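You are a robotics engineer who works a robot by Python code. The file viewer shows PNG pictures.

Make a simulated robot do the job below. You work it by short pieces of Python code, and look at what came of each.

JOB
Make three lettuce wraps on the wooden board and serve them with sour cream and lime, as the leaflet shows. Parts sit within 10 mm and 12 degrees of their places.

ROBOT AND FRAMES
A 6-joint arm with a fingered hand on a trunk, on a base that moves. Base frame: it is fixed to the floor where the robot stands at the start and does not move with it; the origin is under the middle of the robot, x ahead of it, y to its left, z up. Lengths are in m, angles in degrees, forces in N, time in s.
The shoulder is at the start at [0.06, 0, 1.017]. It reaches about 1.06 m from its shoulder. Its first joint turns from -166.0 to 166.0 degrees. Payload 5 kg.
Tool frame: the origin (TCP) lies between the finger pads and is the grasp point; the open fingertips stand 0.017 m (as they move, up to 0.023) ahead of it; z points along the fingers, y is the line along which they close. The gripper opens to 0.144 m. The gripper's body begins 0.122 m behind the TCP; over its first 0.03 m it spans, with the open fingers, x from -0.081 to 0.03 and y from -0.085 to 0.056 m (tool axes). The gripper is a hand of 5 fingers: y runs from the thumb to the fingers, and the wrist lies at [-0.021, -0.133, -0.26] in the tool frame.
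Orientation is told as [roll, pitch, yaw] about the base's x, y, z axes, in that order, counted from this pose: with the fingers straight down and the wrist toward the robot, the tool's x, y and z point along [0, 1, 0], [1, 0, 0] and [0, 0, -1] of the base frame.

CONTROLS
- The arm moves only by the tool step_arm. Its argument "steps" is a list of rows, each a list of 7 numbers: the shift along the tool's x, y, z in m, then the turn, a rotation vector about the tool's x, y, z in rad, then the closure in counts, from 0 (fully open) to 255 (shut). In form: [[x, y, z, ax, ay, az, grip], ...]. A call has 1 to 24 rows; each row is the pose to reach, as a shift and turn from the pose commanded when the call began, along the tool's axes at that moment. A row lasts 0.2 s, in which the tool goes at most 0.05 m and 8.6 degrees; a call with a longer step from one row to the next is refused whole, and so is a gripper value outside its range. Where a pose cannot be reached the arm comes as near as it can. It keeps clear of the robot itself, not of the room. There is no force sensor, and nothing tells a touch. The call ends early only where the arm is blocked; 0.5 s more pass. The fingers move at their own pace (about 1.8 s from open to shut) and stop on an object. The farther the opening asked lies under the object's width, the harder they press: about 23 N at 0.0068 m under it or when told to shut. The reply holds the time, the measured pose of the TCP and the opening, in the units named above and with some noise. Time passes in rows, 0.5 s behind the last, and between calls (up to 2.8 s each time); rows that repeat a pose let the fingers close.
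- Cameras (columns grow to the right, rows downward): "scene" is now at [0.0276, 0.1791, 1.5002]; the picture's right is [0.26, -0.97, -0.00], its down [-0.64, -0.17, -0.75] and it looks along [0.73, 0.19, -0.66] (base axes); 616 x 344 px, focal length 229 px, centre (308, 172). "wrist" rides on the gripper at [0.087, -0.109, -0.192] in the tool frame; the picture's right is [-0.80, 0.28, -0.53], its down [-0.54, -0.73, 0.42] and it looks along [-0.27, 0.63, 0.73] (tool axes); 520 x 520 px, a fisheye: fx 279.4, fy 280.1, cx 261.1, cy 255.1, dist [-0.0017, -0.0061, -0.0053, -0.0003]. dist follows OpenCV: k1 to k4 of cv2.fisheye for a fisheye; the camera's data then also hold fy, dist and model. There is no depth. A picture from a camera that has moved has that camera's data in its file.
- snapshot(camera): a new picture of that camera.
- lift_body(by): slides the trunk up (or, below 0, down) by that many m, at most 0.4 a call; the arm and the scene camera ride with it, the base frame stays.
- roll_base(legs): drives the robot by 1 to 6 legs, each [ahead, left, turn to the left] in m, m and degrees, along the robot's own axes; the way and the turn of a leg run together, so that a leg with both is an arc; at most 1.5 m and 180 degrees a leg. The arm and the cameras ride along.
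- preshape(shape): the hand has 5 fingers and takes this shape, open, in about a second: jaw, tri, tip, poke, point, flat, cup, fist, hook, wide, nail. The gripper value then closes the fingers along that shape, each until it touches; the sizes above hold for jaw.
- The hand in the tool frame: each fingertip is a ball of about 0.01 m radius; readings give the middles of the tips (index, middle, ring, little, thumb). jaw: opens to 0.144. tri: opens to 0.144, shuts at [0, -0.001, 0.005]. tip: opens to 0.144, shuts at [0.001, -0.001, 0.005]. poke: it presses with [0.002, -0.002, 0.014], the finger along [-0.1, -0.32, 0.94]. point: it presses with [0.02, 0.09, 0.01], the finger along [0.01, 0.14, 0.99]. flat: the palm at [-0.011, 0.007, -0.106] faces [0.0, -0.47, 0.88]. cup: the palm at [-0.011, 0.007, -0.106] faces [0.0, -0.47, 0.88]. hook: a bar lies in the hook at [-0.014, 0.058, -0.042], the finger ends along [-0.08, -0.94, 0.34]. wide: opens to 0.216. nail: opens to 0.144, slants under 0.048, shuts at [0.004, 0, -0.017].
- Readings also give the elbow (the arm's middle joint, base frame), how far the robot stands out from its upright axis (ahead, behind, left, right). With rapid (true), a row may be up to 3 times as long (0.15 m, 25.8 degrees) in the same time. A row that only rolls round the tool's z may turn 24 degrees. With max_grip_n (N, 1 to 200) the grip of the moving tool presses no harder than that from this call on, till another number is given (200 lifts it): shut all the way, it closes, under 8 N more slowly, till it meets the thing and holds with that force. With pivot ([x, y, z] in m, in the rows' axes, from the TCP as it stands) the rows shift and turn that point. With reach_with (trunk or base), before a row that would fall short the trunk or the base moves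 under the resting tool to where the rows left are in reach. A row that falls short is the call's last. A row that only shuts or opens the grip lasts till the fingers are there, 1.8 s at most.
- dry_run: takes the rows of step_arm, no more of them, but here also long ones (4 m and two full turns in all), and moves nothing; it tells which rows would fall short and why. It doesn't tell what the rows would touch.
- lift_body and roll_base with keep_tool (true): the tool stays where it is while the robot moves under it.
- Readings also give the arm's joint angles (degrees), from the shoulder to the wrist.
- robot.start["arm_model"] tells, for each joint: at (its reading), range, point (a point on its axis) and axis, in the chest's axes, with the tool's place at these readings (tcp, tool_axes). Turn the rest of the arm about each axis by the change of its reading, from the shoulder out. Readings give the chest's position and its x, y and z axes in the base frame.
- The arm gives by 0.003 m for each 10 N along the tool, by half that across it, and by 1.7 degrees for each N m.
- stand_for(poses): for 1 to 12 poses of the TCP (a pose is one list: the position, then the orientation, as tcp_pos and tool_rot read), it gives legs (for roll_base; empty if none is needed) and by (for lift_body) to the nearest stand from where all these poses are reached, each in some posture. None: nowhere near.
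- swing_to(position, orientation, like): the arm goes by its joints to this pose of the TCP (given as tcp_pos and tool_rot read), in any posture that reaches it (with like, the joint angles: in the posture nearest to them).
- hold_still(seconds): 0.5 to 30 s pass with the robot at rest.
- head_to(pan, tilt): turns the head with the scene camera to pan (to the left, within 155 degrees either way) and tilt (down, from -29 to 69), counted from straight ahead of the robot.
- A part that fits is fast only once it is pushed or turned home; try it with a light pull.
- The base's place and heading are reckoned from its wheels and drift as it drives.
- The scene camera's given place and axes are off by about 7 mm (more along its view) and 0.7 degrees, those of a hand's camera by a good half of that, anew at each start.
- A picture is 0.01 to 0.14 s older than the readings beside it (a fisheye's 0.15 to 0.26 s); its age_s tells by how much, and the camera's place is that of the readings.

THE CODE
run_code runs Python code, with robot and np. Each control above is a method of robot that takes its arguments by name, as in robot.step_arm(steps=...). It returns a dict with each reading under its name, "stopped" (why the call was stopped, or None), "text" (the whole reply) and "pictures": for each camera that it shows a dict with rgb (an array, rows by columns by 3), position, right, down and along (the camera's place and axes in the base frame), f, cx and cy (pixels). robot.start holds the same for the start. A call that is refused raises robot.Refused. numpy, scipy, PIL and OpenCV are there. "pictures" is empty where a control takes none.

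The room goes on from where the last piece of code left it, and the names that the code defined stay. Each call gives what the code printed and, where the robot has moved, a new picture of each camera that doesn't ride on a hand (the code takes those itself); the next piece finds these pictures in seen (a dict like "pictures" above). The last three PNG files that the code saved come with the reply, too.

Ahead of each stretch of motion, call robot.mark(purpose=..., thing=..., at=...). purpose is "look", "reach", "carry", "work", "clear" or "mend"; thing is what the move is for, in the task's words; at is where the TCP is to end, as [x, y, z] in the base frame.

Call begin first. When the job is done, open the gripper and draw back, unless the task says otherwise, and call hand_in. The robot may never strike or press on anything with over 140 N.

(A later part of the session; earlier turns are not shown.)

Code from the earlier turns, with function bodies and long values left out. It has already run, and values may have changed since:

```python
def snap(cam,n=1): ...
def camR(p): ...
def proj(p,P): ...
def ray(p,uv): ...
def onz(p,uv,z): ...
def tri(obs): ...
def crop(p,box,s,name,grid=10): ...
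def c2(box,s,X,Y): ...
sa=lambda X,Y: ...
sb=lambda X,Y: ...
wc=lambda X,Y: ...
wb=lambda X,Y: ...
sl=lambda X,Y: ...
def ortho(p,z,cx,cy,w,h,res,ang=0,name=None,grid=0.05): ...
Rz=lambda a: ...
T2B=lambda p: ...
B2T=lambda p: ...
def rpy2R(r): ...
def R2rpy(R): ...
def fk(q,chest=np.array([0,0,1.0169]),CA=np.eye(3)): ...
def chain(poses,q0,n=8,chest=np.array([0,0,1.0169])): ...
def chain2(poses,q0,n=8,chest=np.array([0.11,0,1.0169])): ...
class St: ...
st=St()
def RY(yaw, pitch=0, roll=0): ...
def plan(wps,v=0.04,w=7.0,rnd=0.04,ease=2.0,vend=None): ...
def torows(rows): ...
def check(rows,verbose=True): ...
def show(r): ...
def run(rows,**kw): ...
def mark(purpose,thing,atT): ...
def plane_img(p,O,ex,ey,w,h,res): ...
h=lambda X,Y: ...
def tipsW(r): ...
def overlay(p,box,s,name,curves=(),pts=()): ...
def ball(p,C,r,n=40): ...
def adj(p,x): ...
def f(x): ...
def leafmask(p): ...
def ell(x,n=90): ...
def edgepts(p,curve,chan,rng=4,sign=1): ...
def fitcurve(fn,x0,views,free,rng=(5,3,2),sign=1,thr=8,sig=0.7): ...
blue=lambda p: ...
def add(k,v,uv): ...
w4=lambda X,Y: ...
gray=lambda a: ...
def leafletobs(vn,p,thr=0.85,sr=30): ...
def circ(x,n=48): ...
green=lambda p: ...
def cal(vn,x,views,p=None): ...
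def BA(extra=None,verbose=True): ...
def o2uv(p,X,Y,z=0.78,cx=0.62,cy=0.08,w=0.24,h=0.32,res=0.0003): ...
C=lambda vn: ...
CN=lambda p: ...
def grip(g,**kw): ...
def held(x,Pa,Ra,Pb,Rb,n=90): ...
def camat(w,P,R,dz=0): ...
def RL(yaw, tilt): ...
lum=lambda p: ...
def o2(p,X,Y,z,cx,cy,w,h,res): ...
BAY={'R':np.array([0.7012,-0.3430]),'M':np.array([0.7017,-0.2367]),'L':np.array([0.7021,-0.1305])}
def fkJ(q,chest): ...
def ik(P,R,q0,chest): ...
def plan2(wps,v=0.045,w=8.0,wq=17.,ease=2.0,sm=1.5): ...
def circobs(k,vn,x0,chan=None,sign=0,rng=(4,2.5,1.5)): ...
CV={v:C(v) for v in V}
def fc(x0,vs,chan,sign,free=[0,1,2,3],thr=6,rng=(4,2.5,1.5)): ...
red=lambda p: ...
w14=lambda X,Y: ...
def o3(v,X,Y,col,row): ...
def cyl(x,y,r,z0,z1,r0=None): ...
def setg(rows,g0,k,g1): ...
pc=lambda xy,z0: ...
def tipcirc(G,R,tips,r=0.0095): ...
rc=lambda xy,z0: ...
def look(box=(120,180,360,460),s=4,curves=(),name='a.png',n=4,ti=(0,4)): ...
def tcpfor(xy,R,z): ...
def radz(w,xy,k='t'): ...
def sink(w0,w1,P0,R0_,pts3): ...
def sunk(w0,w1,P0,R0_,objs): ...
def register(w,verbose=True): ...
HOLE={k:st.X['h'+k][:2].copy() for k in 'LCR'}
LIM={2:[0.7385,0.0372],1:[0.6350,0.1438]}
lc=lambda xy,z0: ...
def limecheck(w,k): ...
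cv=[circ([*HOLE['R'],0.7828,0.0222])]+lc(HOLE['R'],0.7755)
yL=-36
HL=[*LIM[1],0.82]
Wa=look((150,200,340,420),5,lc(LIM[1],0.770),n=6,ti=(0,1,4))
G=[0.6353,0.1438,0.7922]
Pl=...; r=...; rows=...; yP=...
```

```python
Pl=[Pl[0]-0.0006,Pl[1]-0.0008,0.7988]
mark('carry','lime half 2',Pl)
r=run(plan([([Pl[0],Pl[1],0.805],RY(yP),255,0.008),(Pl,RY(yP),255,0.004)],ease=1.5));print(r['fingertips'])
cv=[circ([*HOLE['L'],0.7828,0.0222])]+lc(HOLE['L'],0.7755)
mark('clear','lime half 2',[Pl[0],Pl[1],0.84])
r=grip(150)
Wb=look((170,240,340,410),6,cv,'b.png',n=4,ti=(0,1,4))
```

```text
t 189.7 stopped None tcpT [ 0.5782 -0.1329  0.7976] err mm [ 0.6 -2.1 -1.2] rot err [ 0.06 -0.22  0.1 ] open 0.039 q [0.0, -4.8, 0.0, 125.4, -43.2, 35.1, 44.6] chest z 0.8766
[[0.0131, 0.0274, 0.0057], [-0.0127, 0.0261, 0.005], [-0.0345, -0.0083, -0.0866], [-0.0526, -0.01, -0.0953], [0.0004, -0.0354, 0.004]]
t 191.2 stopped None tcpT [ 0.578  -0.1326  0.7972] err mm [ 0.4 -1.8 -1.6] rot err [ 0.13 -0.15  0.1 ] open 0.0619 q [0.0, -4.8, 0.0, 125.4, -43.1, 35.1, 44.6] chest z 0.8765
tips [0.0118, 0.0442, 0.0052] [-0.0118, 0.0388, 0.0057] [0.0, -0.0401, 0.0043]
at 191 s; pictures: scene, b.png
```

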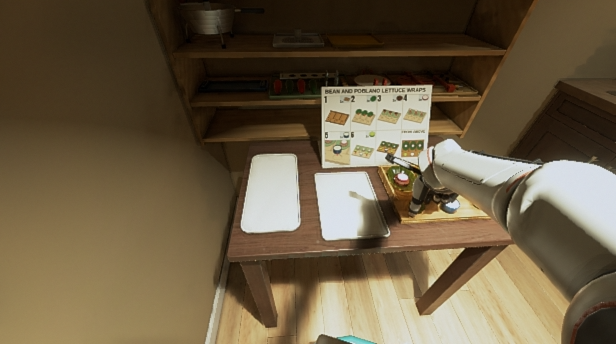

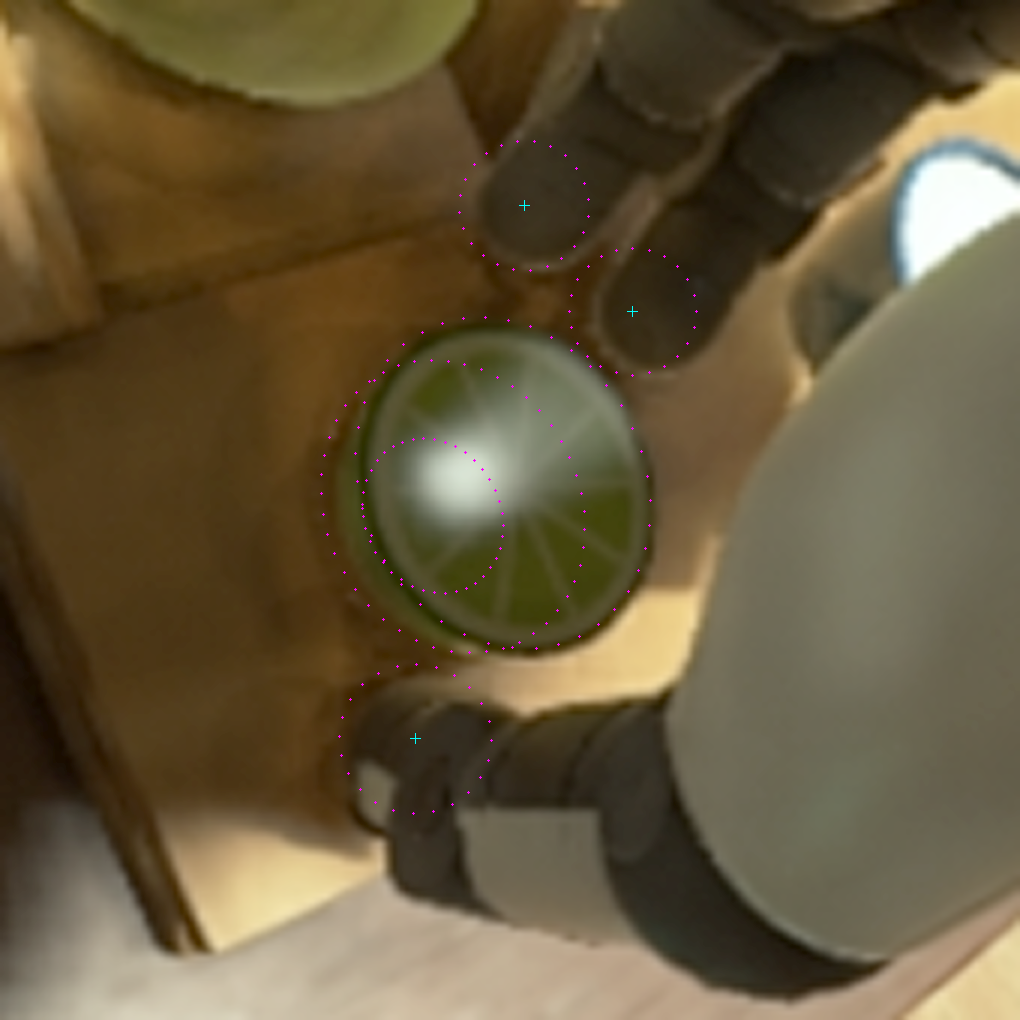

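```python
E=[0.51,-0.39,0.95]
rows=plan2([([Pl[0],Pl[1],0.84],RY(yP),150,0.018),([0.565,-0.18,0.90],RY(-42),150,0.035),(E,RY(-20),150)],v=0.042,ease=2.2);rows=setg(rows,150,5,0);check(rows)
mark('clear','wooden board',E);r=run(rows)
WF=snap('wrist',16);SF=snap('scene',8)
st.filled=('hL','hC','hR');qF=register(WF)
crop(WF,(0,0,520,520),2,'a.png',20)
st.gamma=0.9
cv=[ell([*BAY[k],0.798,0.066,0.049,0],60) for k in 'RML']+[circ([*BAY[k],0.805,0.0175],24) for k in 'RML']+[circ([*HOLE[k],0.7975,0.024],30) for k in 'LR']+[circ([*HOLE['C'],0.808,0.026],30)]
uv=proj(qF,np.vstack(cv));x0,y0=np.maximum(uv.min(0)-25,0).astype(int);x1,y1=(uv.max(0)+25).astype(int)
overlay(qF,(x0,y0,x1,y1),5,'b.png',cv)
crop(SF,(370,150,520,235),9,'c.png',0)
```

```text
13 rows; max err 0.0002 max dq [ 6.  4.  0.  6.  9.  6. 15.] min|q6| 35 end [ 39.  11.   0.  85.   9.  66. -67.]
t 195.0 stopped None tcpT [ 0.5094 -0.3907  0.9479] err mm [-0.6 -0.7 -2.1] rot err [-0.03  0.22 -0.2 ] open 0.1417 q [39.5, 11.1, 0.0, 85.5, 8.9, 66.0, -66.6] chest z 0.8779
['L2', 'L3', 'L5', 'L6', 'L7', 'L9', 'L10', 'L11', 'L12', 'L14'] [ 0.4 -0.6  0.6] [ 0.03 -0.03 -0.03] res 0.07
at 195 s; pictures: scene, a.png, b.png, c.png
```

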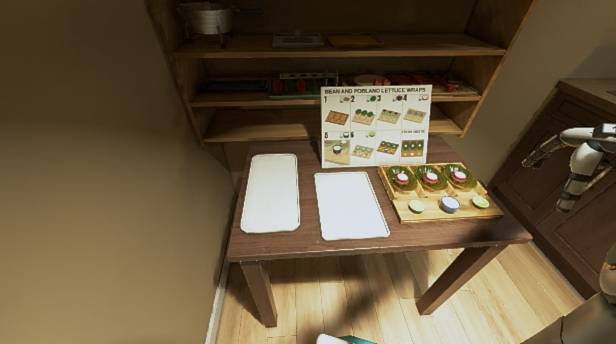

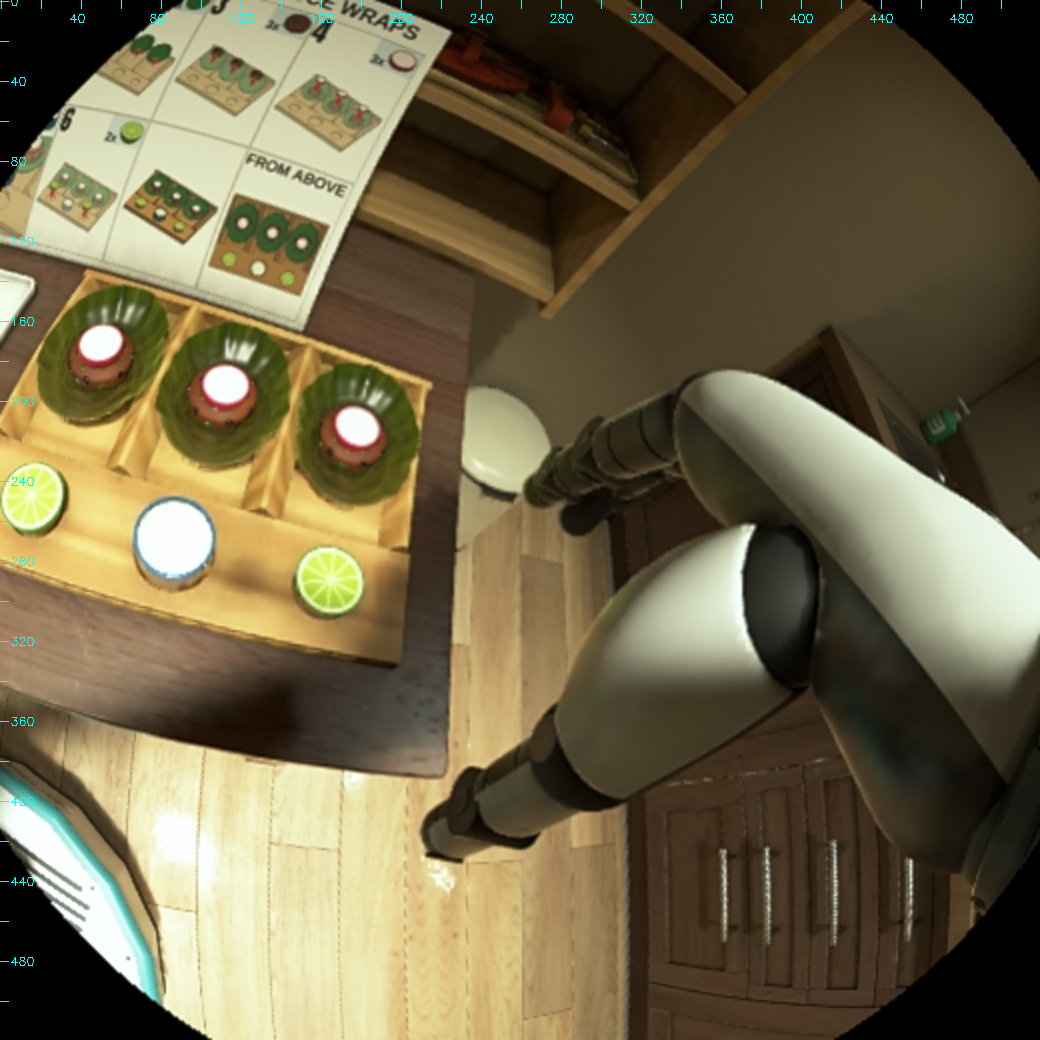

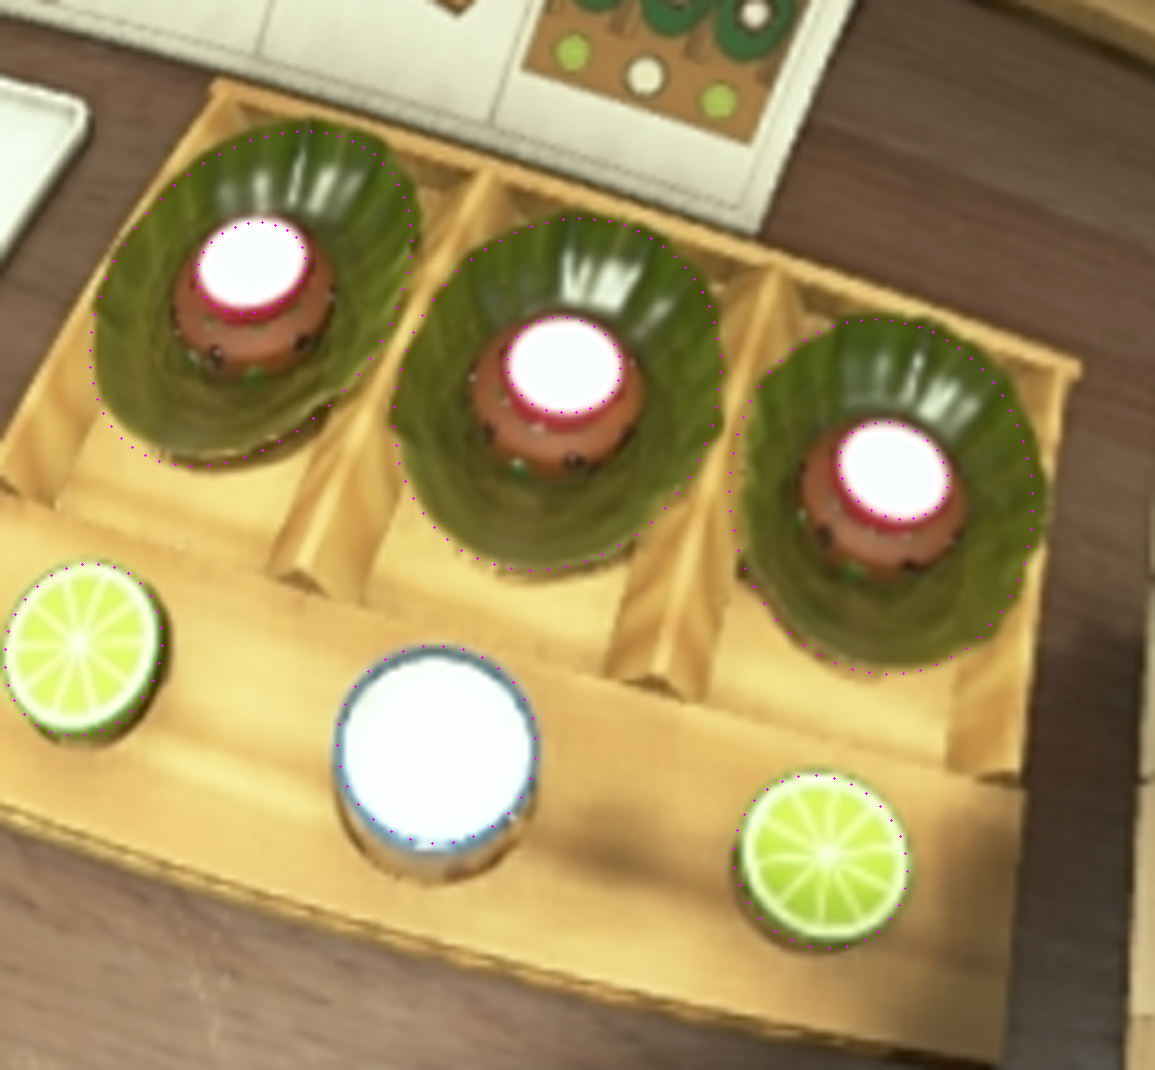

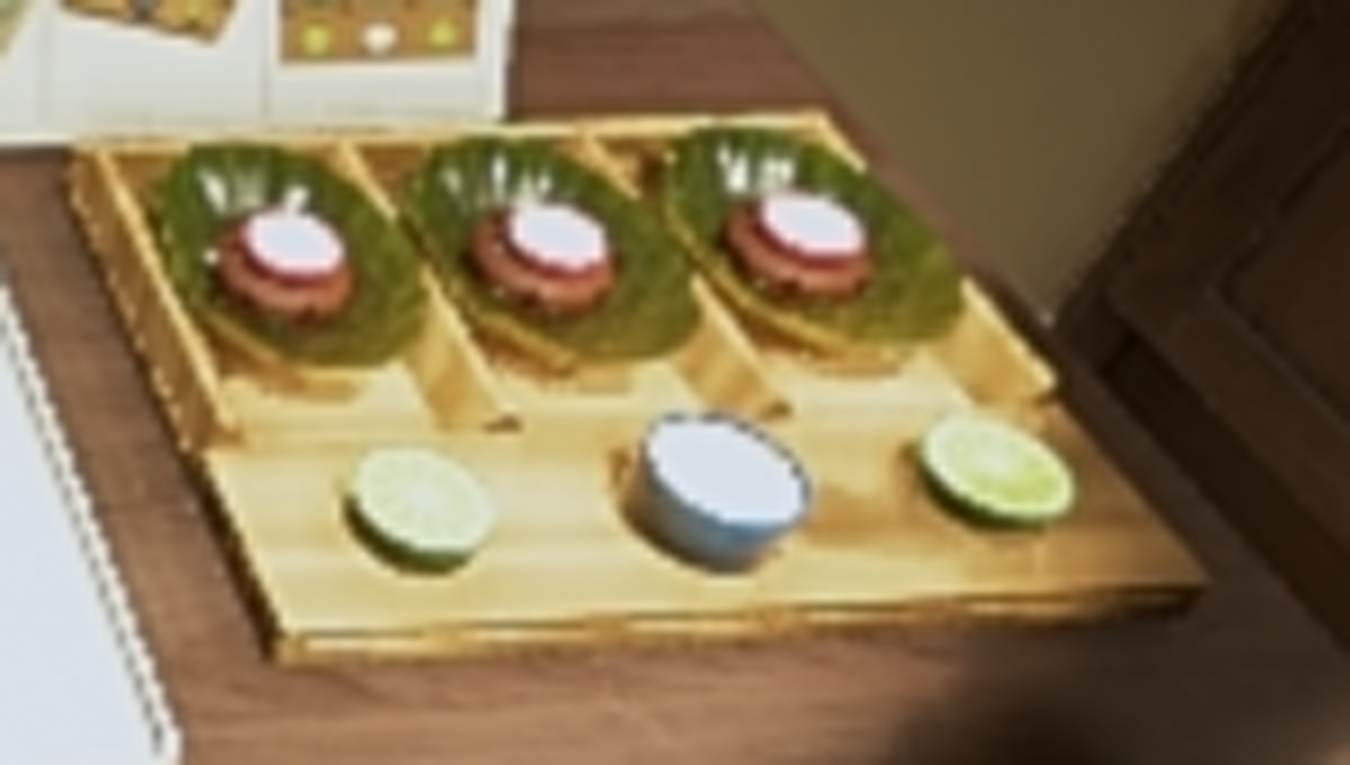

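```python
CV['F']=qF;CV['SF']=CN(SF)
for k in 'LMR':
    x,m,n=fitcurve(ell,[*BAY[k],0.798,0.066,0.049,0],[(qF,red(qF))],[0,1,5],rng=(4,2.5,2),thr=5)
    y,m2,n2=fc([*BAY[k],0.805,0.0168],['F','SF'],green,-1,[0,1,2,3],rng=(3,2,1.5))
    print(k,'leaf off mm',((x[:2]-BAY[k])*1000).round(1),'turn',round(x[5],1),'| radish off mm',((y[:2]-BAY[k])*1000).round(1),'z',y[2])
for k,z,rr in (('L',.7975,.0225),('C',.806,.0232),('R',.7975,.0225)):
    y,m,n=fc([*HOLE[k],z,rr],['F'],lum,-1,[0,1,3],rng=(3,2,1.5));print(k,'off mm',((y[:2]-HOLE[k])*1000).round(1),'r',y[3],m)
for k,uv in {'bFR':h(400,662),'bBL':h(86,270)}.items(): print(k,(proj(qF,T2B(st.X[k]))-uv).round(1))
```

```text
L leaf off mm [5.2 0.8] turn -3.9 | radish off mm [0.8 0. ] z 0.8066
M leaf off mm [ 2.2 -0.1] turn -0.8 | radish off mm [-1.8 -0.6] z 0.8069
R leaf off mm [ 3.5 -3.4] turn 0.7 | radish off mm [-2.1  0.4] z 0.8075
L off mm [0.6 1. ] r 0.0229 0.1
C off mm [-0.9 -0.2] r 0.0244 0.19
R off mm [ 2.  -0.9] r 0.0228 0.1
bFR [1.2 0.9]
bBL [ 0.3 -0. ]
at 195 s; pictures: none, as the robot has not moved
```

Request:
hand_in()

```text
Handed in.
```

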